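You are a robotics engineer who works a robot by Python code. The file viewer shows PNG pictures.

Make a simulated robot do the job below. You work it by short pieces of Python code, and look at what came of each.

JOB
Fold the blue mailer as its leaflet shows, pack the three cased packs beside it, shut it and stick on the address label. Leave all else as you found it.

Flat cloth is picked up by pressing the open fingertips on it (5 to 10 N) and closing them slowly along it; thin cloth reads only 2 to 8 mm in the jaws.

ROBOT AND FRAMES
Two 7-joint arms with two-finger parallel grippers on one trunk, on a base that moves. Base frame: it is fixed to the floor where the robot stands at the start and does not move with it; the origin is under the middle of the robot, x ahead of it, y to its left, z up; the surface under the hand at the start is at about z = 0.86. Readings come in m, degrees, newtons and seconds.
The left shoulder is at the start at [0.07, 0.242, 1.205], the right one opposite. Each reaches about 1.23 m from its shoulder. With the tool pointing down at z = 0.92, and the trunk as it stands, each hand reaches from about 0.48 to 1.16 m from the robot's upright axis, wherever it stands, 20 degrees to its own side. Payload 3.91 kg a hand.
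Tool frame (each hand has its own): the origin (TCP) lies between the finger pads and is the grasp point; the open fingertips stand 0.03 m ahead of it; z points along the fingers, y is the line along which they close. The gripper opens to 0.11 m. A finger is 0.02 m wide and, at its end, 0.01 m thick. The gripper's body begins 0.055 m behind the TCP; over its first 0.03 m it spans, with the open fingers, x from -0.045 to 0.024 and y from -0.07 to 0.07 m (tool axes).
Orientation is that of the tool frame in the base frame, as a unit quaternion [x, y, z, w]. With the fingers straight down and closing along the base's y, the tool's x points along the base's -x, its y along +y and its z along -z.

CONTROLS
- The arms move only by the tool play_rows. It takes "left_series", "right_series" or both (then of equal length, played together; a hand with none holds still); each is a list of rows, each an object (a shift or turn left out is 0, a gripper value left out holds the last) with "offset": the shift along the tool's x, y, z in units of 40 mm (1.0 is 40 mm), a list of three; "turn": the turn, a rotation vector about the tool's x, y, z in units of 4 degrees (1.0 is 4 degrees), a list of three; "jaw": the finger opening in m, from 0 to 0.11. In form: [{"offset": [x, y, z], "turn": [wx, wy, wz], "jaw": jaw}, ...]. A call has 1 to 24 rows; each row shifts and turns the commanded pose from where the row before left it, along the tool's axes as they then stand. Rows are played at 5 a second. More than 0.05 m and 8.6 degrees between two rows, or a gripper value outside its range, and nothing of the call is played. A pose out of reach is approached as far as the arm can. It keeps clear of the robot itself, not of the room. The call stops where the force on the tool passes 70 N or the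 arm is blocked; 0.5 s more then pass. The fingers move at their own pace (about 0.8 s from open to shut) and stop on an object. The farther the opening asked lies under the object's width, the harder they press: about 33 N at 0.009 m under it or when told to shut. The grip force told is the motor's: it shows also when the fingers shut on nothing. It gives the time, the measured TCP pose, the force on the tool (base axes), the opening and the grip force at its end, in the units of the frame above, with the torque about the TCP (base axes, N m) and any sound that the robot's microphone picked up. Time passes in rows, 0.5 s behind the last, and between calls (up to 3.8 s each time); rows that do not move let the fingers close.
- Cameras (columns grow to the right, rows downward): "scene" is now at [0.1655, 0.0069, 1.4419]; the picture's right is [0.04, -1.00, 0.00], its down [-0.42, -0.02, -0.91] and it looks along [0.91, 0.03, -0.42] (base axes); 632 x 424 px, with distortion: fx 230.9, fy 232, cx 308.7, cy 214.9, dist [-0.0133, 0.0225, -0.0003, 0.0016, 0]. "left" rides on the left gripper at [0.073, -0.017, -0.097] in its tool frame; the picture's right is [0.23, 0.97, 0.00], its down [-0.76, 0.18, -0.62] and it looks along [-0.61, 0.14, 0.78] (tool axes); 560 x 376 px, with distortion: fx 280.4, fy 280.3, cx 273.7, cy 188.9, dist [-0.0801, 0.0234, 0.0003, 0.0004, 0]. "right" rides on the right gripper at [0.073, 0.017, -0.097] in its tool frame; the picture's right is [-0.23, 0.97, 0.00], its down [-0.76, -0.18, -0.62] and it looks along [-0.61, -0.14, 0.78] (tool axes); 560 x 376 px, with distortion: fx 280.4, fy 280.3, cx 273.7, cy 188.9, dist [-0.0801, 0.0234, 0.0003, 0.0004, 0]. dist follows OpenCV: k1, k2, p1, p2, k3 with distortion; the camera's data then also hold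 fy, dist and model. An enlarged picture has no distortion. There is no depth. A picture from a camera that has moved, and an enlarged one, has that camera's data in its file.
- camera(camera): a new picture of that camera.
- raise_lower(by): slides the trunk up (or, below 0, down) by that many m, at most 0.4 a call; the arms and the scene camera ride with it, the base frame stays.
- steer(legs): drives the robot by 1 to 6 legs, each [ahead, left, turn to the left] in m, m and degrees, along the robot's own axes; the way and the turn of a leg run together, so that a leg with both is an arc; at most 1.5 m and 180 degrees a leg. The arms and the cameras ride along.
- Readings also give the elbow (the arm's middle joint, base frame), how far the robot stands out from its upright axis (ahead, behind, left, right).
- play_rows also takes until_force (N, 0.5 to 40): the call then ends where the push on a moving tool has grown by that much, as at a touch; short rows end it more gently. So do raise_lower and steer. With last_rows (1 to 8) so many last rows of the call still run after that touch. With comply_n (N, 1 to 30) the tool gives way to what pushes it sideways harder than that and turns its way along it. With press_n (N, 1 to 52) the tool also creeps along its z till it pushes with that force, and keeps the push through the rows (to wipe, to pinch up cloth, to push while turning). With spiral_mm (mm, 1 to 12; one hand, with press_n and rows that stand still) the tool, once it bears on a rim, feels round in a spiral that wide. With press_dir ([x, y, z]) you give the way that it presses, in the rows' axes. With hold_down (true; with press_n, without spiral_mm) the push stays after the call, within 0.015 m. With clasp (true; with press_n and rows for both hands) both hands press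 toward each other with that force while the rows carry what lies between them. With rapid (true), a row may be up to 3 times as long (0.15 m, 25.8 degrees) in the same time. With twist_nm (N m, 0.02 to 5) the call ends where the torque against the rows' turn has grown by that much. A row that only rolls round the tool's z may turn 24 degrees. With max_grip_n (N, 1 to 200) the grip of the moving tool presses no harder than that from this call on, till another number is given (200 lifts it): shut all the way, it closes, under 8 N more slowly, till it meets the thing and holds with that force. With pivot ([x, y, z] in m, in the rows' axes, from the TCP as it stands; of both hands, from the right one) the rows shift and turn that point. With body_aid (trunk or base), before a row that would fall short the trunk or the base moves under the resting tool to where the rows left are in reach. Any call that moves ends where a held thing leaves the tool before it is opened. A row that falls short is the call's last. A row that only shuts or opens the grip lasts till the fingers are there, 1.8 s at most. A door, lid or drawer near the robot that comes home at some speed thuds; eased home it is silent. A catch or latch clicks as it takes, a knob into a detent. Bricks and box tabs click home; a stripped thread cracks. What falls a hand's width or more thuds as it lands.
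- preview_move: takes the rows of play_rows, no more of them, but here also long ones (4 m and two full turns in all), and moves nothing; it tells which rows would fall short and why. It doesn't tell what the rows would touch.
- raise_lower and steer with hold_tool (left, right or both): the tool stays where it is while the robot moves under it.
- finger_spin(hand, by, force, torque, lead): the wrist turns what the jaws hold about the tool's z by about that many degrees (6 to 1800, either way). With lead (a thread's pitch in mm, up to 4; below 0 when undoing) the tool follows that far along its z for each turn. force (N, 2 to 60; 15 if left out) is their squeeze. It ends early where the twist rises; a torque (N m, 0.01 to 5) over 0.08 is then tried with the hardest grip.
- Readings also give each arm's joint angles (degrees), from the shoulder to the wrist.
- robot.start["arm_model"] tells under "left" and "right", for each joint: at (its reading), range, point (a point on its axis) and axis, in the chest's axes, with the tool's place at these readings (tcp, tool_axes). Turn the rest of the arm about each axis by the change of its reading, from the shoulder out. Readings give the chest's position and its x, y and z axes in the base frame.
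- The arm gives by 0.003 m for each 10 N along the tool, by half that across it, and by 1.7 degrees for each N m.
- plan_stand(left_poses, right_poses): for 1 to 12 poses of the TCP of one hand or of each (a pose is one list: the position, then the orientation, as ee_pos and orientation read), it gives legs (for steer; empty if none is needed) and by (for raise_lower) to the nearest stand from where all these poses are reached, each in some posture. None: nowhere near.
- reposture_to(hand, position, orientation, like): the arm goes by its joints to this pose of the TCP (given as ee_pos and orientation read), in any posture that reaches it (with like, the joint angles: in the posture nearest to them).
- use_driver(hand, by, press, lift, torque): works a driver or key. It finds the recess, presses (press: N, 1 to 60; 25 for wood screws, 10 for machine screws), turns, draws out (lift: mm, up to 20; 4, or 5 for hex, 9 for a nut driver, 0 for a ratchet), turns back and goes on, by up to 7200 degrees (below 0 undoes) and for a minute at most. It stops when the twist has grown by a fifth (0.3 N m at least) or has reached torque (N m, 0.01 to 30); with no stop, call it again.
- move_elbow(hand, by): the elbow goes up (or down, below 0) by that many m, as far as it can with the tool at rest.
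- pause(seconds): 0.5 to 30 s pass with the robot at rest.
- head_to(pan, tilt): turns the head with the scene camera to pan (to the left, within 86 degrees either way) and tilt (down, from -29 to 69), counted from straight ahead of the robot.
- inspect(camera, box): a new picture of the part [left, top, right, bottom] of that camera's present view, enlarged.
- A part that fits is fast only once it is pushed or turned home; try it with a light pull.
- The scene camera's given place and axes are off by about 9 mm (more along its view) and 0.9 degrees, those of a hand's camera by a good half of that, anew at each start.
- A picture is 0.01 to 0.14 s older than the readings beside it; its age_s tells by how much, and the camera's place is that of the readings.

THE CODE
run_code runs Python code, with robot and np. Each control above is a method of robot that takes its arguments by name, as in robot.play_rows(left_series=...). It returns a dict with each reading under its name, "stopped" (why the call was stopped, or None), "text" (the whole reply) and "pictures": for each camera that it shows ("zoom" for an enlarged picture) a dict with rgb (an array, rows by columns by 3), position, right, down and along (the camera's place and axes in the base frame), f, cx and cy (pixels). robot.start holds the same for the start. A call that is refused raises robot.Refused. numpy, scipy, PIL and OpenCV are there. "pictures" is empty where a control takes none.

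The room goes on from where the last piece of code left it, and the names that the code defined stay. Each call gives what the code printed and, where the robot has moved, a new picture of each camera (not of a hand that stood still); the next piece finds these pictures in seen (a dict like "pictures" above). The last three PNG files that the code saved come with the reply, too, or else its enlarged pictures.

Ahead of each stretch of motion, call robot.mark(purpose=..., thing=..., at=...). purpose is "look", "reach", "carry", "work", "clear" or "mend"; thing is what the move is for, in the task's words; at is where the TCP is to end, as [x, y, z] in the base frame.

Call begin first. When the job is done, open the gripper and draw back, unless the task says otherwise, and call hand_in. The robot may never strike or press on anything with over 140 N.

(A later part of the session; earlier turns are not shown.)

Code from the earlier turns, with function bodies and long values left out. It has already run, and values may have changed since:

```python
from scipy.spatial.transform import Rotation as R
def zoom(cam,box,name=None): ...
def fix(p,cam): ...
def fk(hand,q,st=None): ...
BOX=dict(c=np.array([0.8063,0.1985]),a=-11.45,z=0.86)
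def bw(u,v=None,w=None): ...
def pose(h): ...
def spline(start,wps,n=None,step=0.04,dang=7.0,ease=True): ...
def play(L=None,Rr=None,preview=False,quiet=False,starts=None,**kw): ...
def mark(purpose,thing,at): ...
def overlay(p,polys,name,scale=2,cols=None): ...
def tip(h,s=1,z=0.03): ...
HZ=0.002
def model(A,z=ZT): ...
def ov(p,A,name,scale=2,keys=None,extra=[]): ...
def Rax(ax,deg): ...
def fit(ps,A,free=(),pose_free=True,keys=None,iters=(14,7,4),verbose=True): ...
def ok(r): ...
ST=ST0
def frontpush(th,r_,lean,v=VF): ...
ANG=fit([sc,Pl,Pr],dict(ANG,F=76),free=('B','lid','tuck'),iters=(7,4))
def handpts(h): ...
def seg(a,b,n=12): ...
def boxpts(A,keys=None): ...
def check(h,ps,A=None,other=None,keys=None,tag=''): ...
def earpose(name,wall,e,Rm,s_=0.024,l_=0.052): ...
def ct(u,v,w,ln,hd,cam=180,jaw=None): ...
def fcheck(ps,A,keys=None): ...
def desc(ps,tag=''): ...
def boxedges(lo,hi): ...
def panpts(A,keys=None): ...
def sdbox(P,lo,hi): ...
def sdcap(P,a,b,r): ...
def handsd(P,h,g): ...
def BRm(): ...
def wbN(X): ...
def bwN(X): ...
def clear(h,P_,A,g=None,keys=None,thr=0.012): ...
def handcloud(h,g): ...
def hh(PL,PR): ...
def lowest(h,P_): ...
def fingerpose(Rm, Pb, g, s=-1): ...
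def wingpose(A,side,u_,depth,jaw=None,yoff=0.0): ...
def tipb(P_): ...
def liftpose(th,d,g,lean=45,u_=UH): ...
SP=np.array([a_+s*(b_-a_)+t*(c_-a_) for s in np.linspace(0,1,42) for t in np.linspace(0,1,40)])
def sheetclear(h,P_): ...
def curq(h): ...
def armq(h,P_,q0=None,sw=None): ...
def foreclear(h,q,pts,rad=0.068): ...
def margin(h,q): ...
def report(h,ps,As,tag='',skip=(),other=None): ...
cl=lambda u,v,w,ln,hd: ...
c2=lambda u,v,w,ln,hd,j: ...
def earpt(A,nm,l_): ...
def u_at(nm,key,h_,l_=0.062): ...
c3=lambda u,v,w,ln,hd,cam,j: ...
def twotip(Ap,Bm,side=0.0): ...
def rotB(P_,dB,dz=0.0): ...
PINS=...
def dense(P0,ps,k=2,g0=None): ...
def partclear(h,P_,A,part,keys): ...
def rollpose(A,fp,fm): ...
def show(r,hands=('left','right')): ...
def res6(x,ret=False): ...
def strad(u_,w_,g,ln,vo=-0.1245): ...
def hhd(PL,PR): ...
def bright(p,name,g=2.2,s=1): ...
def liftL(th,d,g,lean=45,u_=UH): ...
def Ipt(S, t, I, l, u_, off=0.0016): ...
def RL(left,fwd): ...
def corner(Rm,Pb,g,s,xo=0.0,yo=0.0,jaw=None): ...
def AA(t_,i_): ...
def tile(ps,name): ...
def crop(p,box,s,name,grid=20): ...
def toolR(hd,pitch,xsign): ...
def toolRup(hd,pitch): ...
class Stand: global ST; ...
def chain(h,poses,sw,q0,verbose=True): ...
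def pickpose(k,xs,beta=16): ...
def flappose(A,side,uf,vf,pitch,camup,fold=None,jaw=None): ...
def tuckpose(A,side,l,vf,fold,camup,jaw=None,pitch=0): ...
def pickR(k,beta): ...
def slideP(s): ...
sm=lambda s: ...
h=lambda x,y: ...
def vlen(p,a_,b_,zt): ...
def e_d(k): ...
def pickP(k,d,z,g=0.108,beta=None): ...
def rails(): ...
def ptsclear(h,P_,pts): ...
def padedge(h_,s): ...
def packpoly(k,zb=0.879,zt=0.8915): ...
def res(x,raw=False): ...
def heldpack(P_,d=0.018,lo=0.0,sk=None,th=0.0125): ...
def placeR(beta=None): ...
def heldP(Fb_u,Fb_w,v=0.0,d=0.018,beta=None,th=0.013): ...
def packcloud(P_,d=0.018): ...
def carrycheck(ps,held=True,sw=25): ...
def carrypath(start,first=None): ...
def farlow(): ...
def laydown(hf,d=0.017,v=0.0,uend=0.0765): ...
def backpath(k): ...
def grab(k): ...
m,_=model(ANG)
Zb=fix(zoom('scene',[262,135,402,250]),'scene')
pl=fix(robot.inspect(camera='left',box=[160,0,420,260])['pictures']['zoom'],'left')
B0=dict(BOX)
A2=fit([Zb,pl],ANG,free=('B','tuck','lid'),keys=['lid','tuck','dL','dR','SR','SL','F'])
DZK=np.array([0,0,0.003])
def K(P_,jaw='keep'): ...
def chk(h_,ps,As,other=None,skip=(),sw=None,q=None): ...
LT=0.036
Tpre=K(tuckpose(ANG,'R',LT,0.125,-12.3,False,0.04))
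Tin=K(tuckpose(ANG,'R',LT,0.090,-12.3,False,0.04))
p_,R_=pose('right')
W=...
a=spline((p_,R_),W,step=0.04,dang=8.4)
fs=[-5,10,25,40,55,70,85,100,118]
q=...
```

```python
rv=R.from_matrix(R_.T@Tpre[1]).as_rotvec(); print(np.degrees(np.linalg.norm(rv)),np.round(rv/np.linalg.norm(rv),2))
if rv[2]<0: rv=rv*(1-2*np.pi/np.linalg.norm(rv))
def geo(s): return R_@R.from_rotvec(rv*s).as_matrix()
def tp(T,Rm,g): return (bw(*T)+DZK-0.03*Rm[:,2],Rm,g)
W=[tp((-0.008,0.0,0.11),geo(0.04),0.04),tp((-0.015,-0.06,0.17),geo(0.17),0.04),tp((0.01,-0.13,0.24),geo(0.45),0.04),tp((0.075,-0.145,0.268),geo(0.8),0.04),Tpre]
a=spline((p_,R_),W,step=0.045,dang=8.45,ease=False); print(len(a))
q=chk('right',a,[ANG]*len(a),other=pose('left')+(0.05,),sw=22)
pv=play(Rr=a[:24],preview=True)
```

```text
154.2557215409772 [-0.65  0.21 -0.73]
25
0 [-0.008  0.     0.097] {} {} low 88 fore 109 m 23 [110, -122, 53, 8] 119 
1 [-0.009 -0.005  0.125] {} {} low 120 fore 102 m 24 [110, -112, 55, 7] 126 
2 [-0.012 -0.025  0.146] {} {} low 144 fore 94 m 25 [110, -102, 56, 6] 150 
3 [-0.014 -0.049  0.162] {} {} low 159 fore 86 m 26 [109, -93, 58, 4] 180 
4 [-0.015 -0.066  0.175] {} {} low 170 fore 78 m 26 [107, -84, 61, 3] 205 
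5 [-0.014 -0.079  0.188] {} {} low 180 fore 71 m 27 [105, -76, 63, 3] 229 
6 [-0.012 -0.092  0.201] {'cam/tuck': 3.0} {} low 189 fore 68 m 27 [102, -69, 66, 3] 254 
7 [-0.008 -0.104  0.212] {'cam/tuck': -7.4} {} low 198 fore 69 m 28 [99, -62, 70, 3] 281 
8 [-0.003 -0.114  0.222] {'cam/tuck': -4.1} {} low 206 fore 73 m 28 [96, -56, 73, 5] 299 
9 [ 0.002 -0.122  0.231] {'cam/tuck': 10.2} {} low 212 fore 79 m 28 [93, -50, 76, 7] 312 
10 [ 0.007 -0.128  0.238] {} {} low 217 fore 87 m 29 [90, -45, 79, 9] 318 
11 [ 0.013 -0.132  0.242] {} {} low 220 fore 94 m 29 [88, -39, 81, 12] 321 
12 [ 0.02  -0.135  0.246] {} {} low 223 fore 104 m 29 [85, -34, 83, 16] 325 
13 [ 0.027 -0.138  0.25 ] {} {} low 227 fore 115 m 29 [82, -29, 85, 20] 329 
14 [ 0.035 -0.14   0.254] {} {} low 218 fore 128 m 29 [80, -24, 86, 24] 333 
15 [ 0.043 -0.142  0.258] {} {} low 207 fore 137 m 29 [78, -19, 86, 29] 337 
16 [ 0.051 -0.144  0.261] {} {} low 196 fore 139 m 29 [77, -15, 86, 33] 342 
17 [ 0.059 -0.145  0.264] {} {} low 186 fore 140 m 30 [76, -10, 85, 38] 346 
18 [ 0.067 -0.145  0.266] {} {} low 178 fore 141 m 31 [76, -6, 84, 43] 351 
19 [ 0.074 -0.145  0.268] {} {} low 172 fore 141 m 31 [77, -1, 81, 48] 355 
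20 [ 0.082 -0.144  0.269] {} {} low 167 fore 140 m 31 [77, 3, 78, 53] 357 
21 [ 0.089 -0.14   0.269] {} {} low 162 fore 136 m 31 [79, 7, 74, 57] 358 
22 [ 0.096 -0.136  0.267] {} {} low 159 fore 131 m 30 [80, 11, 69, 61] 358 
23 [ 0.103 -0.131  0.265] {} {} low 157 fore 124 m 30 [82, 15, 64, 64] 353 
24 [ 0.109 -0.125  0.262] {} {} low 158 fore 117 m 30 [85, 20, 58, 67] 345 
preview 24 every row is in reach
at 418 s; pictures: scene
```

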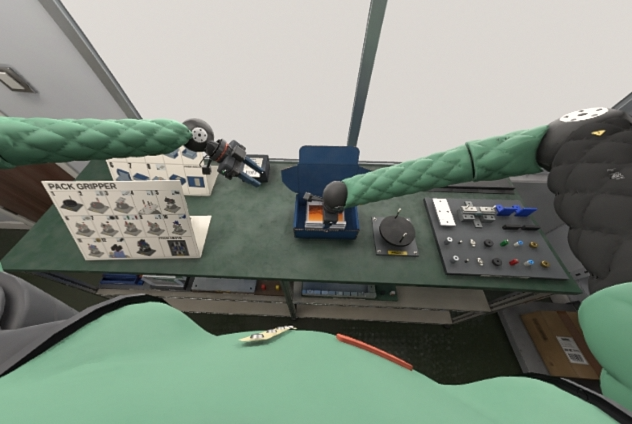

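```python
W=[tp((-0.010,0.0,0.11),geo(0.04),0.04),tp((-0.035,-0.08,0.17),geo(0.17),0.04),tp((-0.015,-0.175,0.235),geo(0.45),0.04),tp((0.07,-0.16,0.268),geo(0.8),0.04),Tpre]
a=spline((p_,R_),W,step=0.045,dang=8.45,ease=False); print(len(a))
q=None; lp=bwN(np.vstack(list(panpts(ANG).values())))
for P_ in a:
    q=armq('right',P_,q,sw=22); print(tipb(P_),ptsclear('right',(P_[0]-DZK,P_[1],0.06),lp),foreclear('right',q,lp),end=' | ')
pv=play(Rr=a[:24],preview=True)
```

```text
25
[-0.009  0.     0.1  ] {} 110 | [-0.013 -0.006  0.128] {} 106 | [-0.021 -0.033  0.149] {} 102 | [-0.031 -0.066  0.165] {} 100 | [-0.037 -0.088  0.178] {} 95 | [-0.039 -0.107  0.19 ] {} 91 | [-0.039 -0.126  0.201] {'cam': 25} 89 | [-0.036 -0.143  0.211] {'cam': 14} 91 | [-0.031 -0.158  0.221] {'cam': 23} 98 | [-0.025 -0.169  0.229] {} 106 | [-0.018 -0.175  0.235] {} 115 | [-0.011 -0.175  0.241] {} 121 | [-0.003 -0.174  0.246] {} 129 | [ 0.007 -0.172  0.25 ] {} 139 | [ 0.017 -0.171  0.255] {} 144 | [ 0.028 -0.169  0.259] {} 147 | [ 0.039 -0.167  0.263] {} 149 | [ 0.05  -0.165  0.266] {} 151 | [ 0.06  -0.163  0.269] {} 152 | [ 0.069 -0.16   0.271] {} 152 | [ 0.078 -0.156  0.272] {} 149 | [ 0.086 -0.15   0.272] {} 144 | [ 0.094 -0.143  0.27 ] {} 137 | [ 0.102 -0.134  0.268] {} 127 | [ 0.109 -0.125  0.265] {} 117 | preview 24 every row is in reach
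at 418 s; pictures: scene
```

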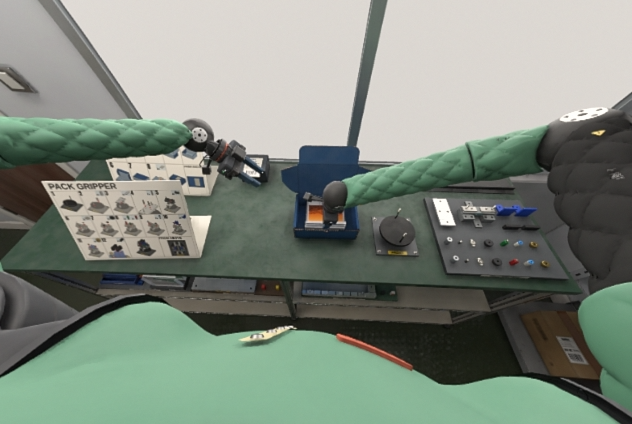

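```python
a[0]=(a[0][0],a[0][1],0.082)
mark('reach','tuck flap of the lid',Tin[0])
r=ok(play(Rr=a[:24],quiet=None))
print(tip('right',0))
Zb=fix(zoom('scene',[262,130,402,245]),'scene')
A2=fit([Zb],ANG,free=('B','tuck'),keys=['lid','tuck','dL','dR','SR','SL','F']); ANG.update(A2); ov(Zb,ANG,'o1.png')
def ovk(p,A,name,extra=[]):
    m,_=model(A); overlay(p,[bw(v)+DZK for v in m.values()]+list(extra),name)
pr=fix(robot.inspect(camera='right',box=[0,0,560,376])['pictures']['zoom'],'right'); ovk(pr,ANG,'o2.png')
```

```text
t 422.8 stopped: None
  right TCP(box) [ 0.1067 -0.1652  0.2686] z [-0.1016  0.9948 -0.0038] F(box) [0.5 0.3 0.3] gap 0.0406 grip 0.1 q [76.8, 42.1, -107.7, 83.6, 7.3, 62.8, 69.5] elb [0.7044, -0.5561, 1.3723]
  > right joints allow a turn about the tool's z of: [120.0, -280.0]
  > stops so far: 2, the hardest at 138 N
[ 0.1037 -0.1353  0.2685]
fit n [204] med mm 0.5 {'c': array([0.8754, 0.0632]), 'a': np.float64(8.444702314335233), 'z': 0.86} {'B': 84.9, 'tuck': -11.6}
at 423 s; pictures: scene, right, o1.png, o2.png
```

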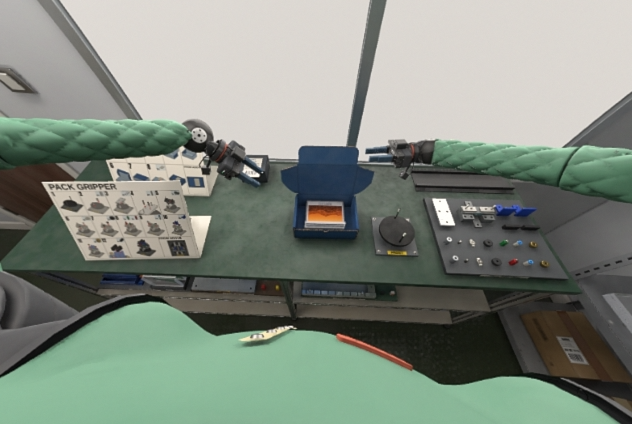

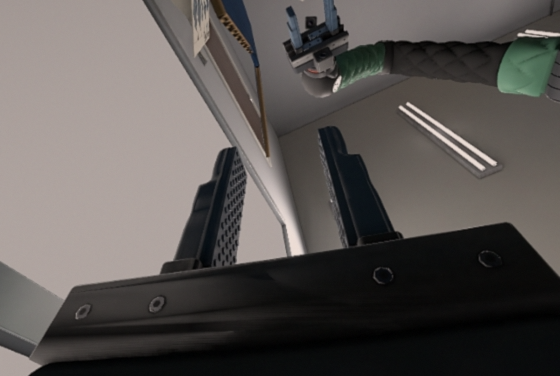

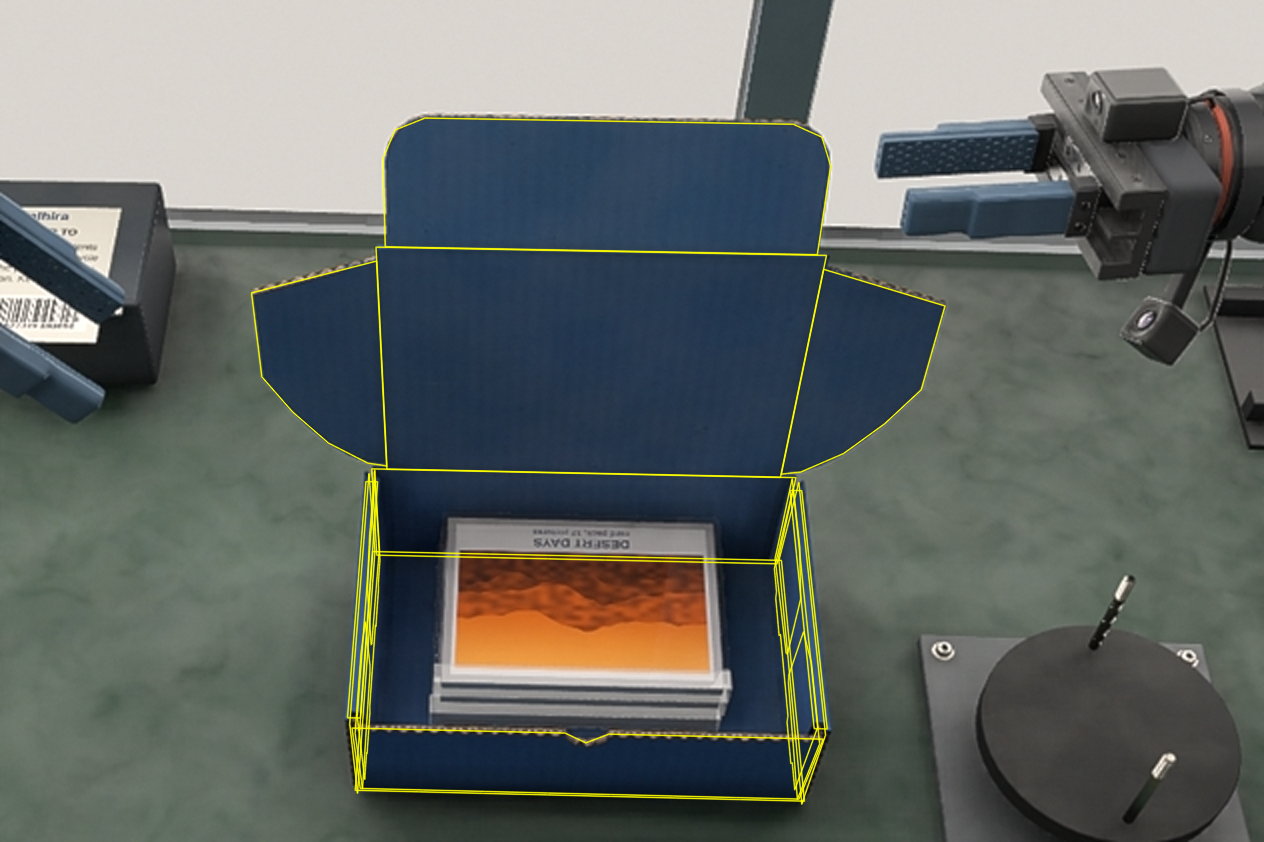

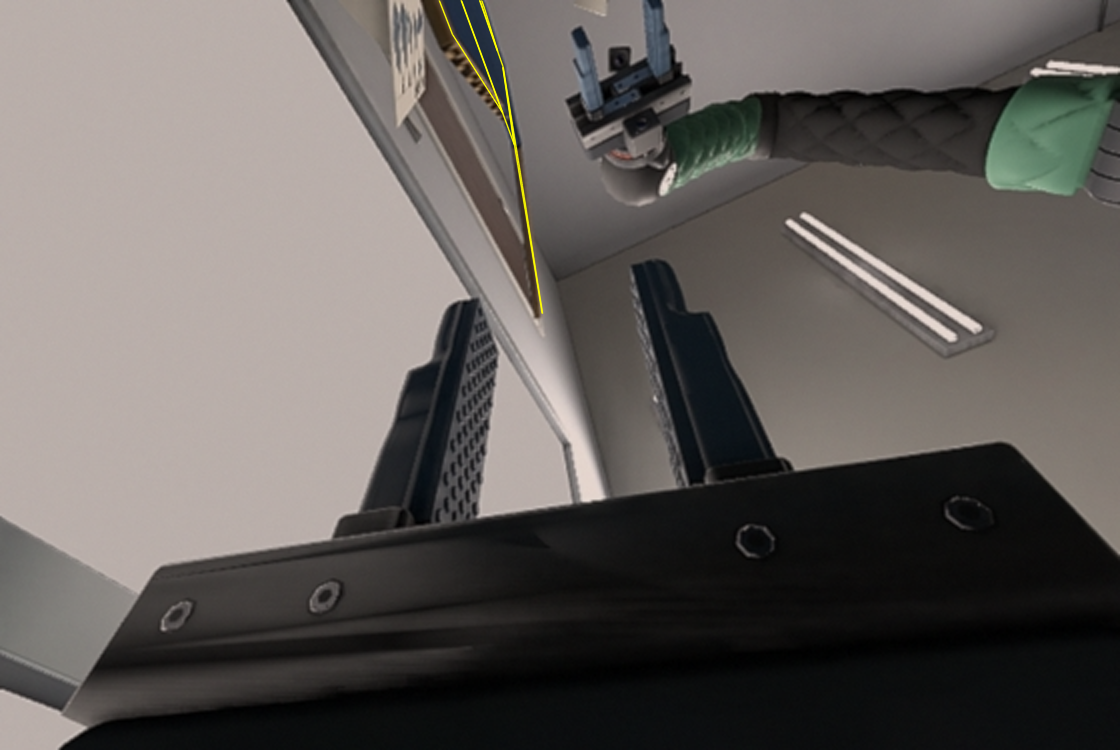

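```python
import inspect
from PIL import Image
S0=robot.camera(camera='scene')['pictures']['scene']
Image.fromarray(S0['rgb']).resize((1264,848),Image.LANCZOS).save('s0.png')
Rc=robot.camera(camera='right')['pictures']['right']
ovk(fix(Rc,'right'),ANG,'r0.png')
Zb=fix(zoom('scene',[240,110,430,250]),'scene'); ov(Zb,ANG,'zb.png')
```

```text
at 423 s; pictures: s0.png, r0.png, zb.png
```

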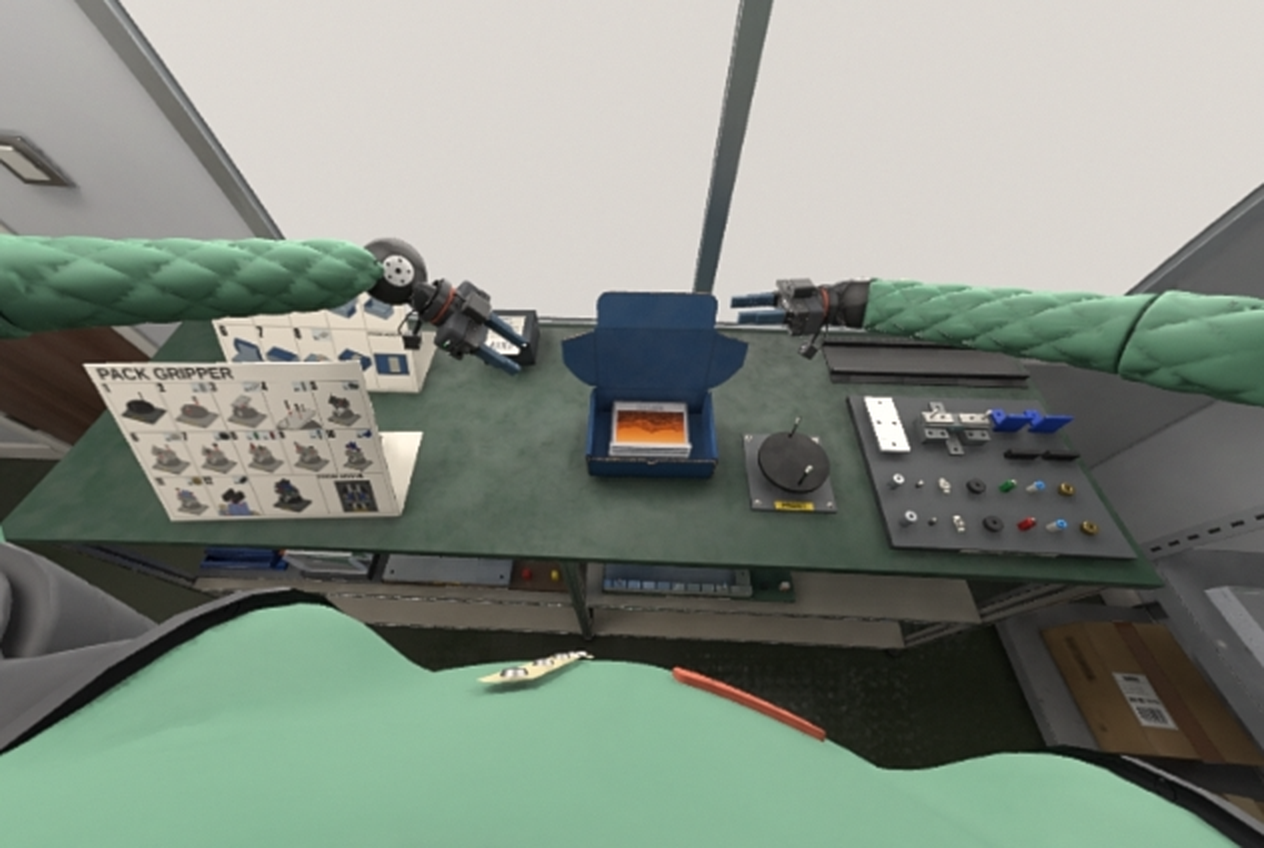

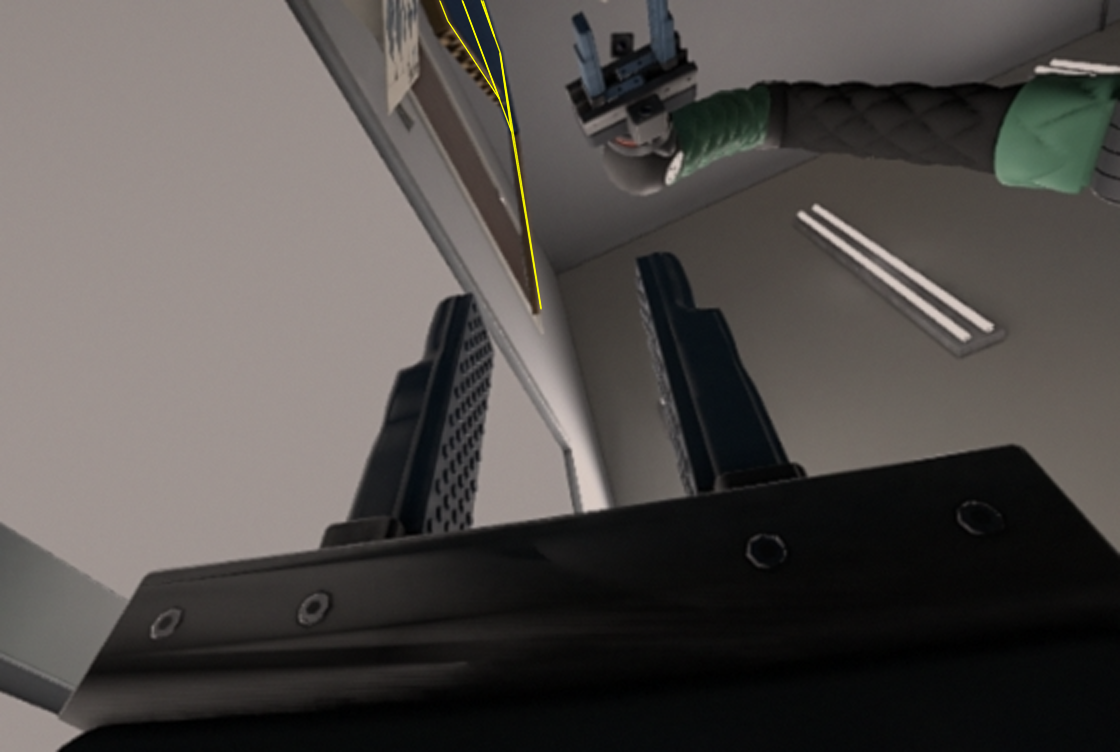

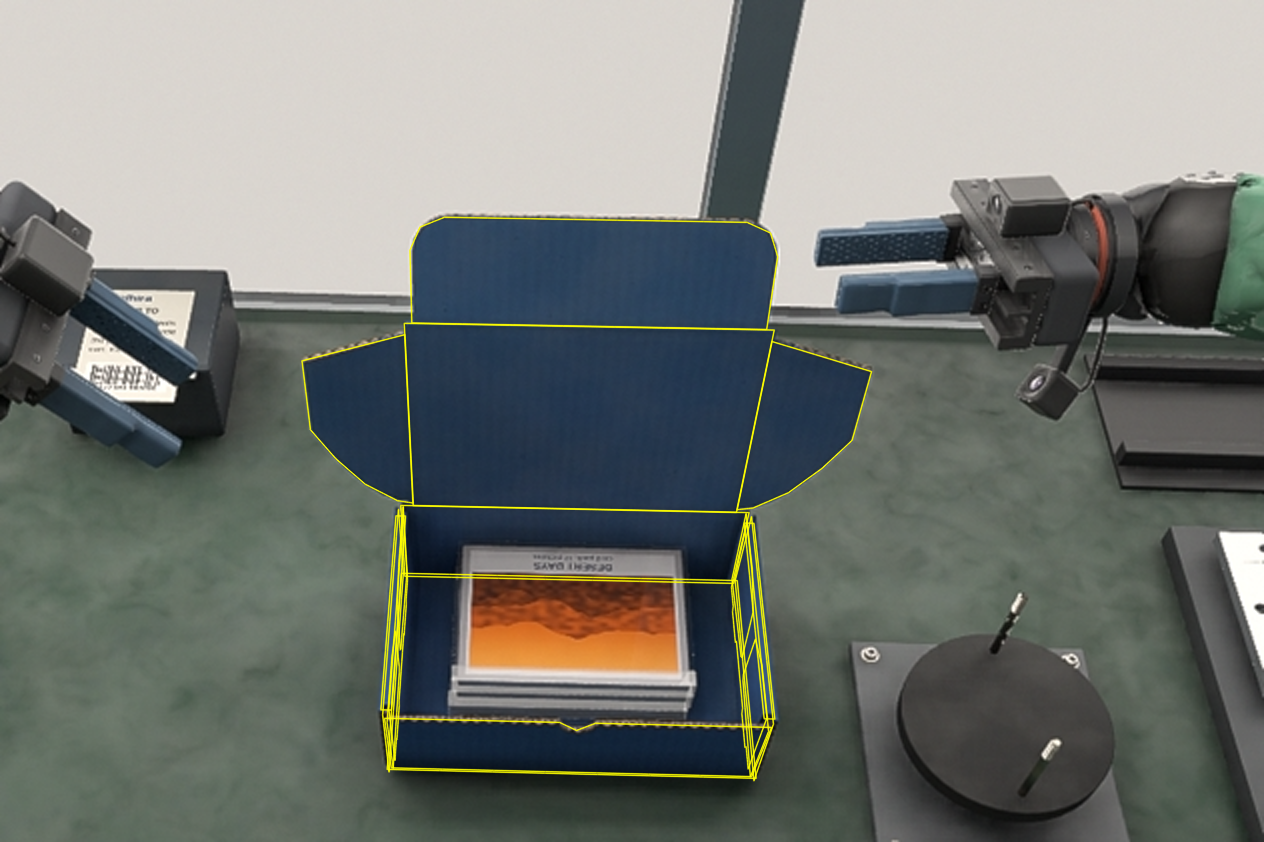

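```python
LT=0.036; VF=0.093
Pin=K(tuckpose(ANG,'R',LT,VF,ANG['tuck'],False,0.04))
print(tipb(pose('right')),tipb(Pin), np.degrees(R.from_matrix(pose('right')[1].T@Pin[1]).magnitude()))
folds=np.linspace(ANG['tuck'],118,10)
ps=[K(tuckpose(ANG,'R',LT,VF,f,False,0.0)) for f in folds]
As=[dict(ANG,tuck=f) for f in folds]
q=chk('right',ps,As,other=pose('left')+(0.05,),skip=('tuck',))
print(ST['right_force'] if 'right_force' in ST else [k for k in ST])
```

```text
[ 0.103 -0.136  0.268] [ 0.11  -0.093  0.265] 8.193543539141325
0 [ 0.11  -0.093  0.262] {} {} low 157 fore 88 m 38 [85, 13, 54, 72] 316 
1 [ 0.101 -0.093  0.264] {} {} low 152 fore 88 m 38 [87, 13, 54, 57] 315 
2 [ 0.092 -0.093  0.263] {} {} low 149 fore 88 m 38 [88, 13, 53, 42] 314 
3 [ 0.084 -0.093  0.26 ] {} {} low 148 fore 87 m 38 [89, 13, 52, 27] 312 
4 [ 0.076 -0.093  0.255] {} {} low 151 fore 86 m 38 [90, 13, 52, 12] 311 
5 [ 0.07  -0.093  0.248] {} {} low 157 fore 84 m 38 [90, 13, 52, -3] 311 
6 [ 0.066 -0.093  0.24 ] {} {} low 165 fore 82 m 38 [90, 13, 52, -18] 311 
7 [ 0.064 -0.093  0.232] {'body/dR': 11.8} {} low 171 fore 76 m 38 [90, 12, 52, -33] 311 
8 [ 0.064 -0.093  0.223] {'body/dR': 3.1} {} low 157 fore 69 m 38 [89, 12, 52, -48] 311 
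9 [ 0.067 -0.093  0.214] {'body/dR': 3.1} {} low 141 fore 63 m 38 [88, 12, 53, -62] 312 
['stopped', 'text', 't', 'left_ee_pos', 'left_orientation', 'left_contact_force', 'left_moment', 'left_finger_gap', 'left_grasp_force', 'left_joint angles', 'left_elbow', 'right_ee_pos', 'right_orientation', 'right_contact_force', 'right_moment', 'right_finger_gap', 'right_grasp_force', 'right_joint angles', 'right_elbow', "right joints allow a turn about the tool's z of", 'trunk travel left (down, up)', 'robot x, y, heading', 'stands out', 'chest position', 'chest axes', 'head pan, tilt', 'stops so far', 'pictures']
at 423 s; pictures: none, as the robot has not moved
```

```python
mark('reach','tuck flap of the lid',Pin[0])
ps=spline(pose('right'),[(Pin[0],Pin[1],0.026)],step=0.02,dang=5)
ps=ps+[(Pin[0],Pin[1],0.0)]
print(len(ps))
r=ok(play(Rr=ps,quiet=None))
Rc=robot.camera(camera='right')['pictures']['right']
ovk(fix(Rc,'right'),ANG,'r0.png')
Zb=fix(zoom('scene',[240,110,430,250]),'scene'); ov(Zb,ANG,'zb.png')
```

```text
5
t 424.7 stopped: None
  right TCP(box) [ 0.1099 -0.1244  0.2659] z [-0.003   1.     -0.0039] F(box) [-0.3  0.   1.6] gap 0.0018 grip 33.5 q [76.3, 41.0, -107.7, 87.1, 11.6, 53.5, 72.5] elb [0.7105, -0.5505, 1.3679]
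  > right joints allow a turn about the tool's z of: [120.0, -290.0]
  > stops so far: 2, the hardest at 138 N
at 425 s; pictures: scene, right, r0.png, zb.png
```

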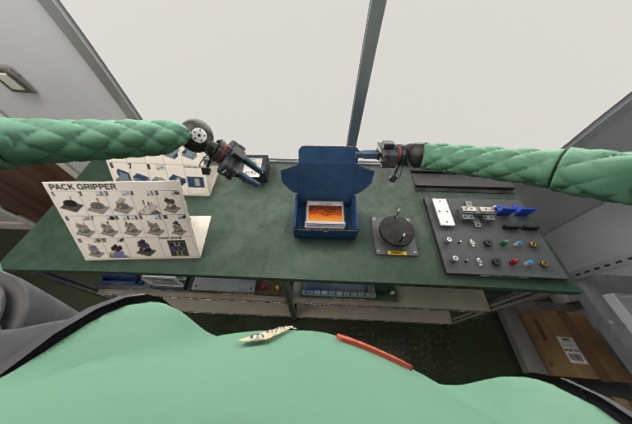

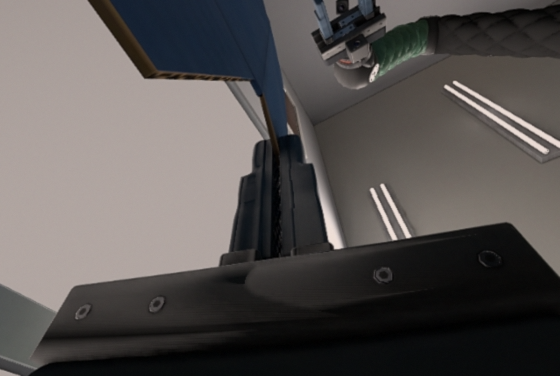

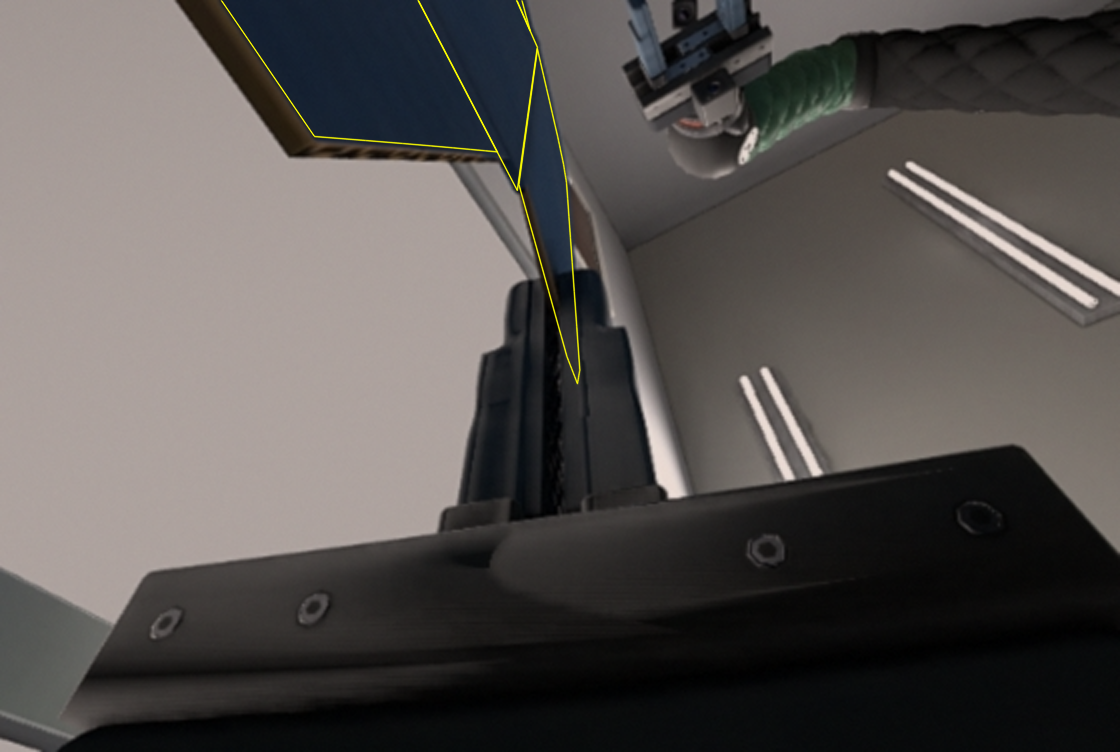

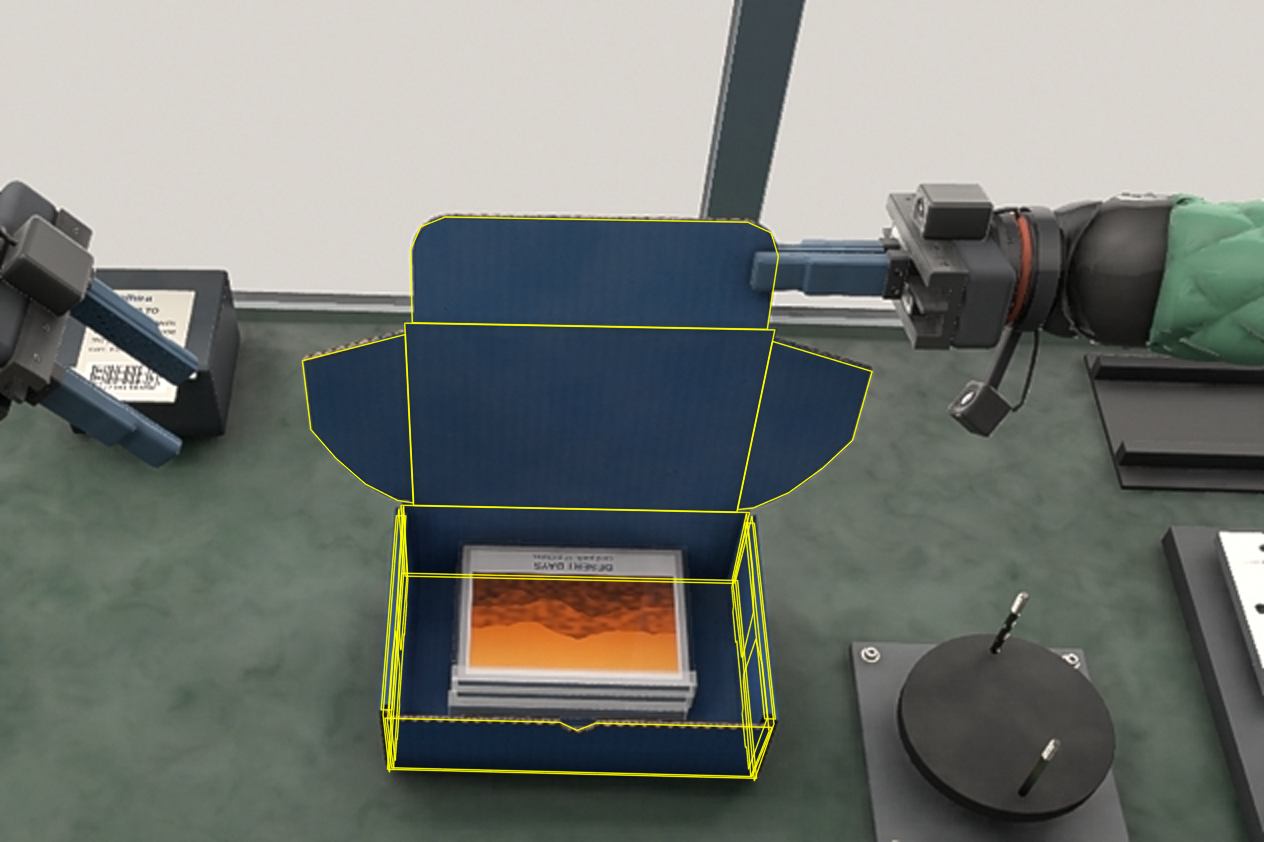

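```python
def rotabout(P_,X,ax,deg,jaw='keep'):
    Q=R.from_rotvec(np.array(ax)*np.radians(deg)).as_matrix()
    return (X+Q@(P_[0]-X),Q@P_[1],(P_[2] if len(P_)>2 else None) if jaw=='keep' else jaw)
Tt=model(ANG)[1]['lid']
XH=bw(*(Tt[:3,:3]@np.array([0.3065,0,HZ])+Tt[:3,3]))+DZK
AXV=-BRm()[:,1]
P0=pose('right')+(0.0,)
T1P0=P0
f0=ANG['tuck']
fs=np.linspace(f0,118,17)[1:]
T1=[rotabout(P0,XH,AXV,f-f0) for f in fs]
print(tipb(T1[-1]),tipb(K(tuckpose(ANG,'R',LT,VF,118,False,0.0))))
mark('work','tuck flap of the lid',T1[-1][0])
r=ok(play(Rr=T1[:9],quiet=None)); print(r['right_moment'], fs[8])
Zb=fix(zoom('scene',[240,110,430,250]),'scene'); ov(Zb,dict(ANG,tuck=fs[8]),'zb.png')
```

```text
[ 0.067 -0.094  0.216] [ 0.067 -0.093  0.217]
t 426.9 stopped: None
  right TCP(box) [ 0.0696 -0.1225  0.2518] z [0.0018 1.     0.0033] F(box) [-1.2 -0.1  1.7] gap 0.0019 grip 33.6 q [62.3, 45.1, -89.9, 91.9, -4.9, 50.5, 9.5] elb [0.6544, -0.5763, 1.2882]
  > right joints allow a turn about the tool's z of: [200.0, -220.0]
  > stops so far: 2, the hardest at 138 N
[-0.05, 0.24, 0.13] 61.29999999999999
at 427 s; pictures: scene, right, zb.png
```

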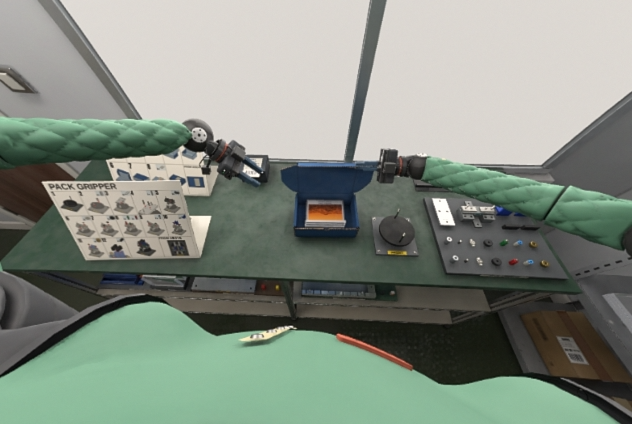

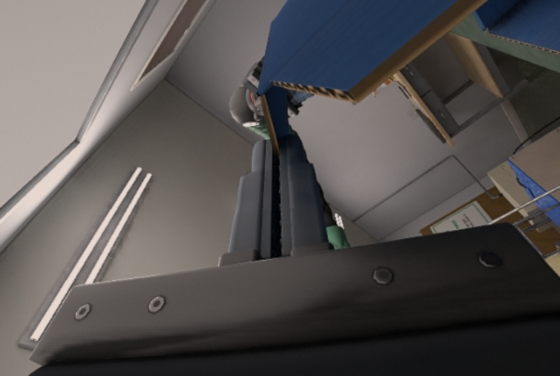

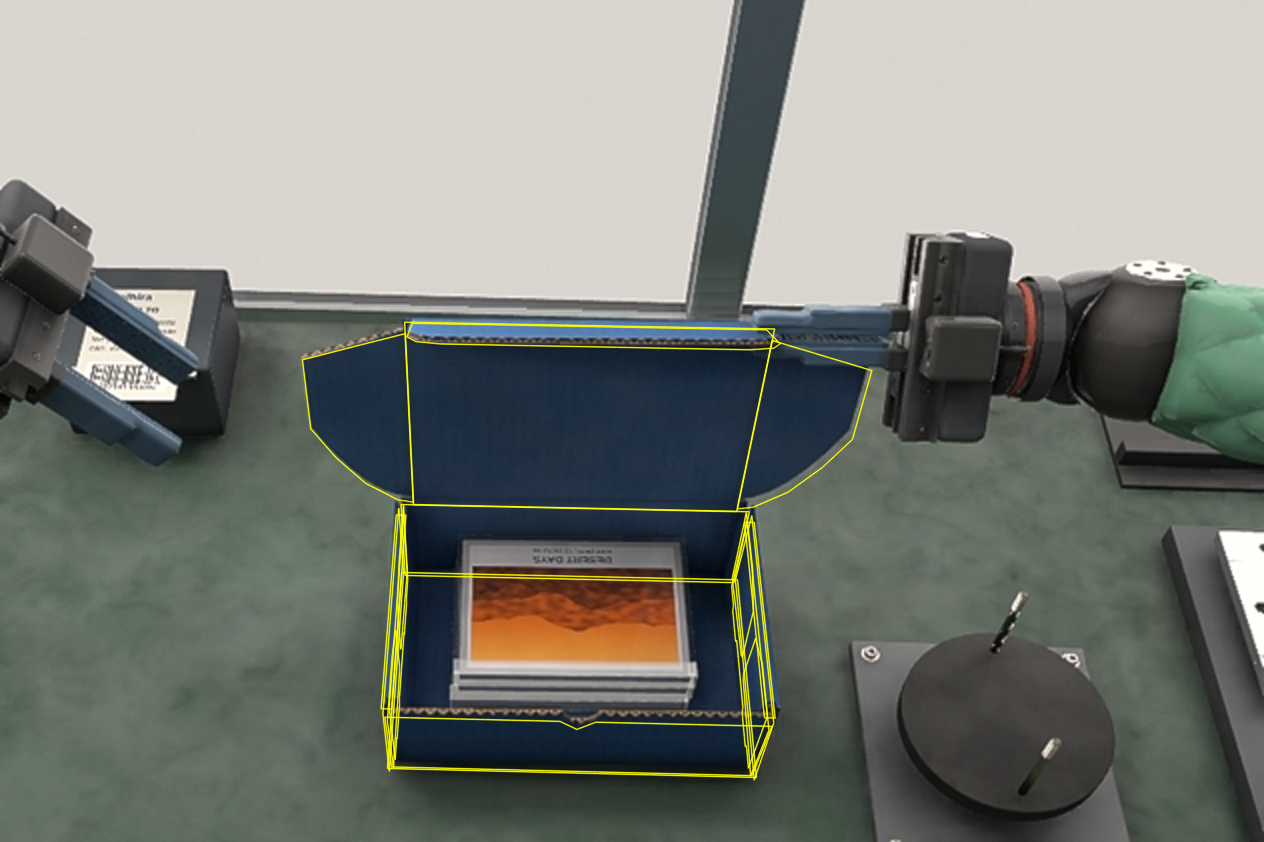

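```python
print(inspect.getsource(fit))
Zb=fix(zoom('scene',[262,130,402,245]),'scene')
B0=dict(BOX); 
A=dict(ANG,tuck=61)
o=fit([Zb],A,free=('B','tuck'),keys=['lid','tuck','dL','dR','SR','SL','F']); print(o,BOX)
```

```text
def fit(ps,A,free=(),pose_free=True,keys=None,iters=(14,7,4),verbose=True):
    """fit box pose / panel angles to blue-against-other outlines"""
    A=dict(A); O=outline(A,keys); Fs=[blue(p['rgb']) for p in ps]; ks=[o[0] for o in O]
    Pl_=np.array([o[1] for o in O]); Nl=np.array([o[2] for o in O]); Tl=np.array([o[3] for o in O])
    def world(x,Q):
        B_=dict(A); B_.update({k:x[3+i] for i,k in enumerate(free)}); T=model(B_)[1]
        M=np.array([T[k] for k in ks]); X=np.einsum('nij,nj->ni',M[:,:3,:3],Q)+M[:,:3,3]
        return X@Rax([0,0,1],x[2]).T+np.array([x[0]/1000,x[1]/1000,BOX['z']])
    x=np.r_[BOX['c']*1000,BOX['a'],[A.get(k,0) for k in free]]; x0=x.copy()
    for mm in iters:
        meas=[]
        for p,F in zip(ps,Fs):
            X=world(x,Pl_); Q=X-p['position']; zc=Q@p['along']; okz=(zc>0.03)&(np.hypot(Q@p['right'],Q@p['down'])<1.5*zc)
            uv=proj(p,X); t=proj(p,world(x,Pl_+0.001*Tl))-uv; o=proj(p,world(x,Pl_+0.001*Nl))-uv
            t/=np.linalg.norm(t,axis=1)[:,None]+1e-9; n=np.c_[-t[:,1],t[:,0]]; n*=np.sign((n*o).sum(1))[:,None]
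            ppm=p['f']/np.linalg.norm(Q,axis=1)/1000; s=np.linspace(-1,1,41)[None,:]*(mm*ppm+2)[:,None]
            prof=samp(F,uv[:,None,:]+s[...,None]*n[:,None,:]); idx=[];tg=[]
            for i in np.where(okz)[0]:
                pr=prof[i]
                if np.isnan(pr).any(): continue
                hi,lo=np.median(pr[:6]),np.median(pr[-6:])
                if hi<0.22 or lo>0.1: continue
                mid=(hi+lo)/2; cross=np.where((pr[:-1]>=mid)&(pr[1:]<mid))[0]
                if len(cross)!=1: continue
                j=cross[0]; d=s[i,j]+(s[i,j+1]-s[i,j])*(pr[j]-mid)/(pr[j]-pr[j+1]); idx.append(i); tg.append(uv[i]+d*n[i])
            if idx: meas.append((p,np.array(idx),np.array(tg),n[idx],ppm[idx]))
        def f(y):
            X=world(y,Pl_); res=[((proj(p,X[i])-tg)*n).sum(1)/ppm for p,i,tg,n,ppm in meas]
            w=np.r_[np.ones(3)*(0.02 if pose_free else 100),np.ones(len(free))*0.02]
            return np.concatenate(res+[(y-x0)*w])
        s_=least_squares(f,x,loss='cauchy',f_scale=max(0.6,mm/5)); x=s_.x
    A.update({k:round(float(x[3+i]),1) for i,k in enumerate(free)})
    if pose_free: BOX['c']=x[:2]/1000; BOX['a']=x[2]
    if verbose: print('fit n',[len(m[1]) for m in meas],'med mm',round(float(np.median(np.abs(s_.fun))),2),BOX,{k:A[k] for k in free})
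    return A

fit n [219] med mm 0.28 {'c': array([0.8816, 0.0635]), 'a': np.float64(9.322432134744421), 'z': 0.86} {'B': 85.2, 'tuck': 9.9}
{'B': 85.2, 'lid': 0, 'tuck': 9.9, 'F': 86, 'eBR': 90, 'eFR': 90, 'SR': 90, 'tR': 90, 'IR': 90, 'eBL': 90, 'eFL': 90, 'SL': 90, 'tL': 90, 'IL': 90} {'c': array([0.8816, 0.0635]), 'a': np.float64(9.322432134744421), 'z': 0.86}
at 427 s; pictures: 662_zoom.png
```

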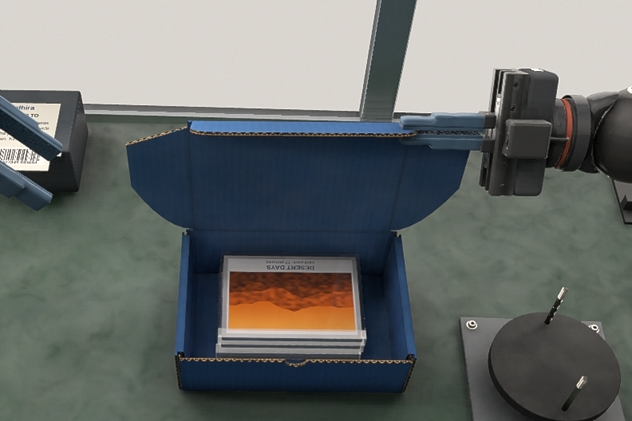

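```python
ANG['B']=85.2
fs2=list(np.linspace(fs[8],115,8)[1:])+[115]+list(np.linspace(115,76,6)[1:])
T1b=[rotabout(T1P0,XH,AXV,f-f0) for f in fs2]
mark('work','tuck flap of the lid',T1b[-1][0])
r=ok(play(Rr=T1b,quiet=None)); print(r['right_moment'])
Zb=fix(zoom('scene',[240,110,430,250]),'scene'); ov(Zb,dict(ANG,tuck=76),'zb.png')
```

```text
t 429.8 stopped: None
  right TCP(box) [ 0.0592 -0.1249  0.2424] z [ 0.0198  0.9998 -0.0043] F(box) [-0.   0.4  3.9] gap 0.0018 grip 33.2 q [59.4, 45.2, -86.6, 91.8, -8.4, 50.8, -3.6] elb [0.645, -0.5782, 1.2727]
  > right joints allow a turn about the tool's z of: [210.0, -200.0]
  > stops so far: 2, the hardest at 138 N
[0.09, -0.04, -0.05]
at 430 s; pictures: scene, right, zb.png
```

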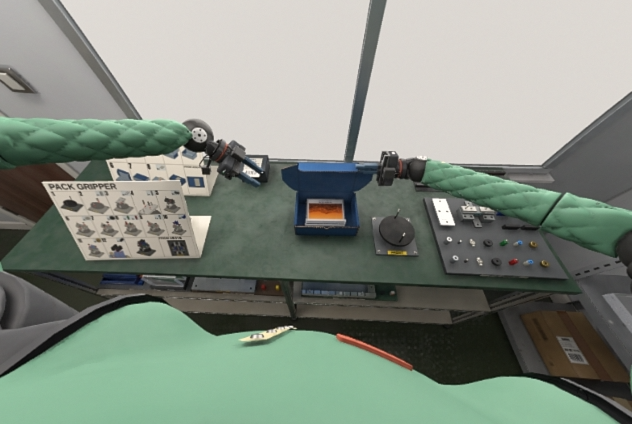

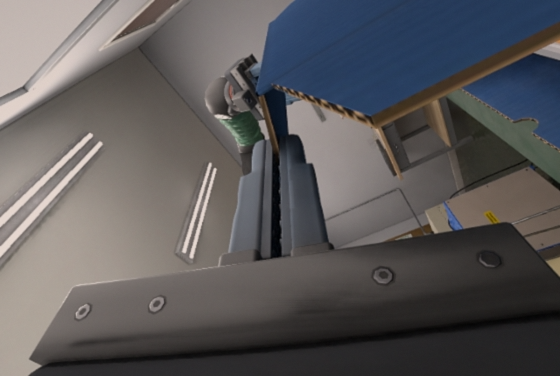

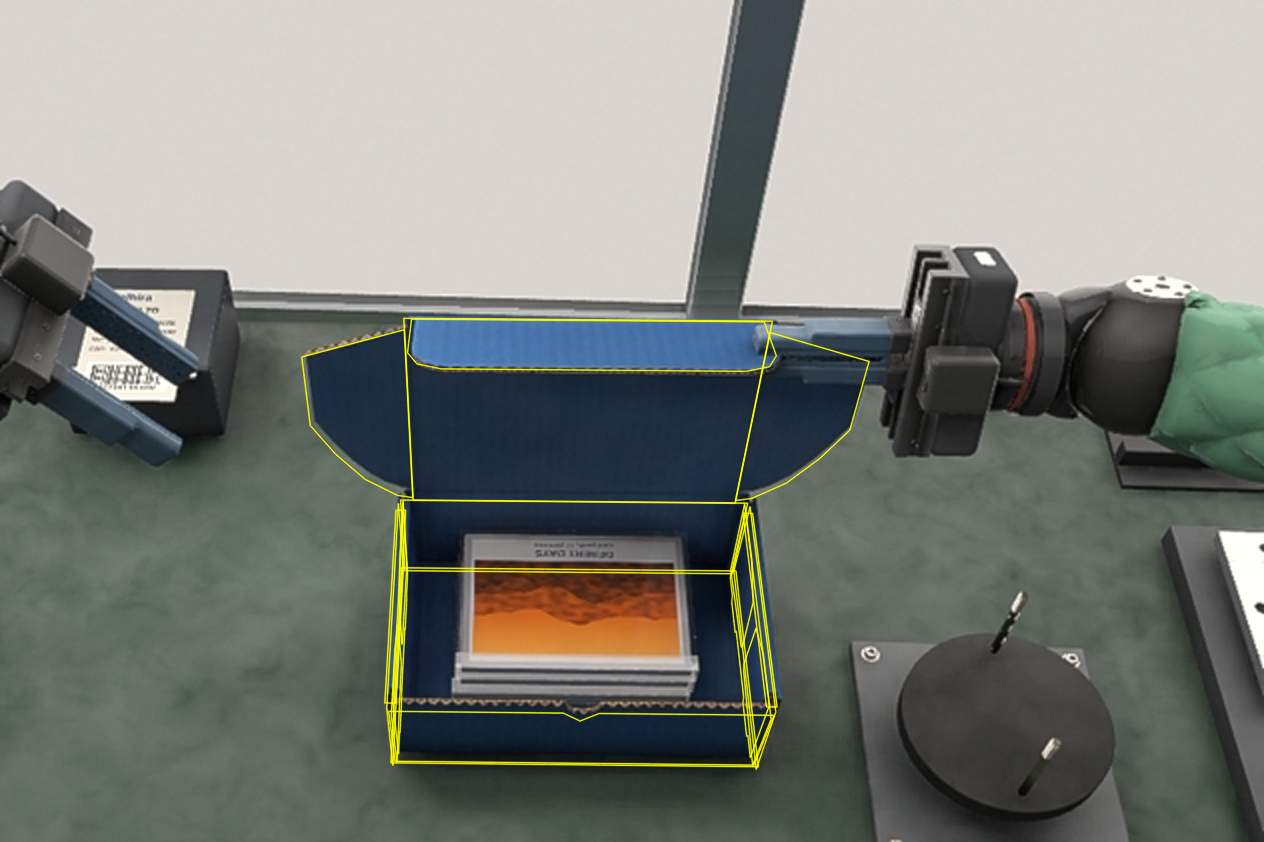

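```python
Zb=fix(zoom('scene',[262,130,402,245]),'scene')
A=fit([Zb],dict(ANG,tuck=76),free=('B',),keys=['lid','dL','dR','SR','SL','F'])
ANG.update(B=A['B'],tuck=57)
UF,VFf=0.2375,0.1565
def lidseq(Lf,Rf,lid): return dict(ANG,dL=Lf,dR=Rf,lid=lid)
PLs=[K(flappose(ANG,'L',UF,VFf,50,False,f,0.0)) for f in (0,20,35,55,75,95)]
PRs=[K(flappose(ANG,'R',UF,VFf,35,True,f,0.0)) for f in (0,20,35)]
print('left'); ql=chk('left',PLs,[lidseq(f,min(f,35),0) for f in (0,20,35,55,75,95)],other=[PRs[min(i,2)] for i in range(6)],skip=('dL',))
print('right'); qr=chk('right',PRs,[lidseq(f,f,0) for f in (0,20,35)],skip=('dR',))
print(np.round(curq('left')),np.round(ql),np.round(curq('right')),np.round(qr))
print(robot.start['arm_model']['right'])
```

```text
fit n [192] med mm 0.84 {'c': array([0.8888, 0.0628]), 'a': np.float64(8.99119165092864), 'z': 0.86} {'B': 86.8}
left
0 [0.089 0.157 0.16 ] {} {} low 152 fore 80 m 42 [102, 112, -40, -53] 300 
1 [0.072 0.154 0.16 ] {} {} low 153 fore 82 m 34 [110, 84, -31, -13] 288 
2 [0.062 0.148 0.161] {} {} low 154 fore 96 m 28 [116, 56, -33, 25] 274 
3 [0.05  0.136 0.162] {} {} low 155 fore 105 m 23 [121, 33, -46, 64] 260 
4 [0.043 0.122 0.162] {} {} low 155 fore 93 m 21 [123, 26, -63, 89] 232 
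5 [0.042 0.105 0.162] {'body/tuck': 10.7} {} low 156 fore 81 m 23 [121, 30, -79, 109] 201 
right
0 [ 0.089 -0.156  0.16 ] {} {} low 150 fore 119 m 58 [86, -51, 54, -80]  
1 [ 0.072 -0.154  0.16 ] {} {} low 151 fore 119 m 46 [98, -66, 34, -55]  
2 [ 0.062 -0.148  0.161] {} {} low 152 fore 116 m 38 [106, -97, 24, -18]  
[  79.   72. -101.  120.  109.  -41.  -52.] [  79.   42. -112.  121.   30.  -79.  109.] [ 59.  45. -87.  92.  -8.  51.  -4.] [ 59.  51. -86. 106. -97.  24. -18.]
{'at': [98.34, 35.2, -92.17, 106.16, -83.09, 90.45, -109.13], 'range': [[-66.0, 170.0], [-23.0, 147.0], [-147.0, 147.0], [2.0, 144.0], [-164.0, 164.0], [-115.0, 115.0], [-172.0, 172.0]], 'point': [[0.0602, -0.1584, 0.0009], [0.0602, -0.2451, 0.0007], [0.1913, -0.3386, 0.0208], [0.5183, -0.5266, 0.0696], [0.6054, -0.3878, 0.0771], [0.7165, -0.0671, 0.0825], [0.7174, -0.0669, 0.0275]], 'axis': [[0.0, -1.0, -0.0021], [0.153, 0.0021, -0.9882], [0.8076, -0.5766, 0.1238], [-0.1313, 0.0289, 0.9909], [0.3275, 0.9447, 0.0159], [-0.9447, 0.3277, -0.0134], [0.0153, 0.0032, -0.9999]], 'slides': [False, False, False, False, False, False, False], 'tcp': [0.7194, -0.0665, -0.1075], 'tool_axes': [[-0.9999, 0.0, -0.0153], [0.0, 1.0, 0.0032], [0.0153, 0.0032, -0.9999]]}
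at 430 s; pictures: 666_zoom.png
```

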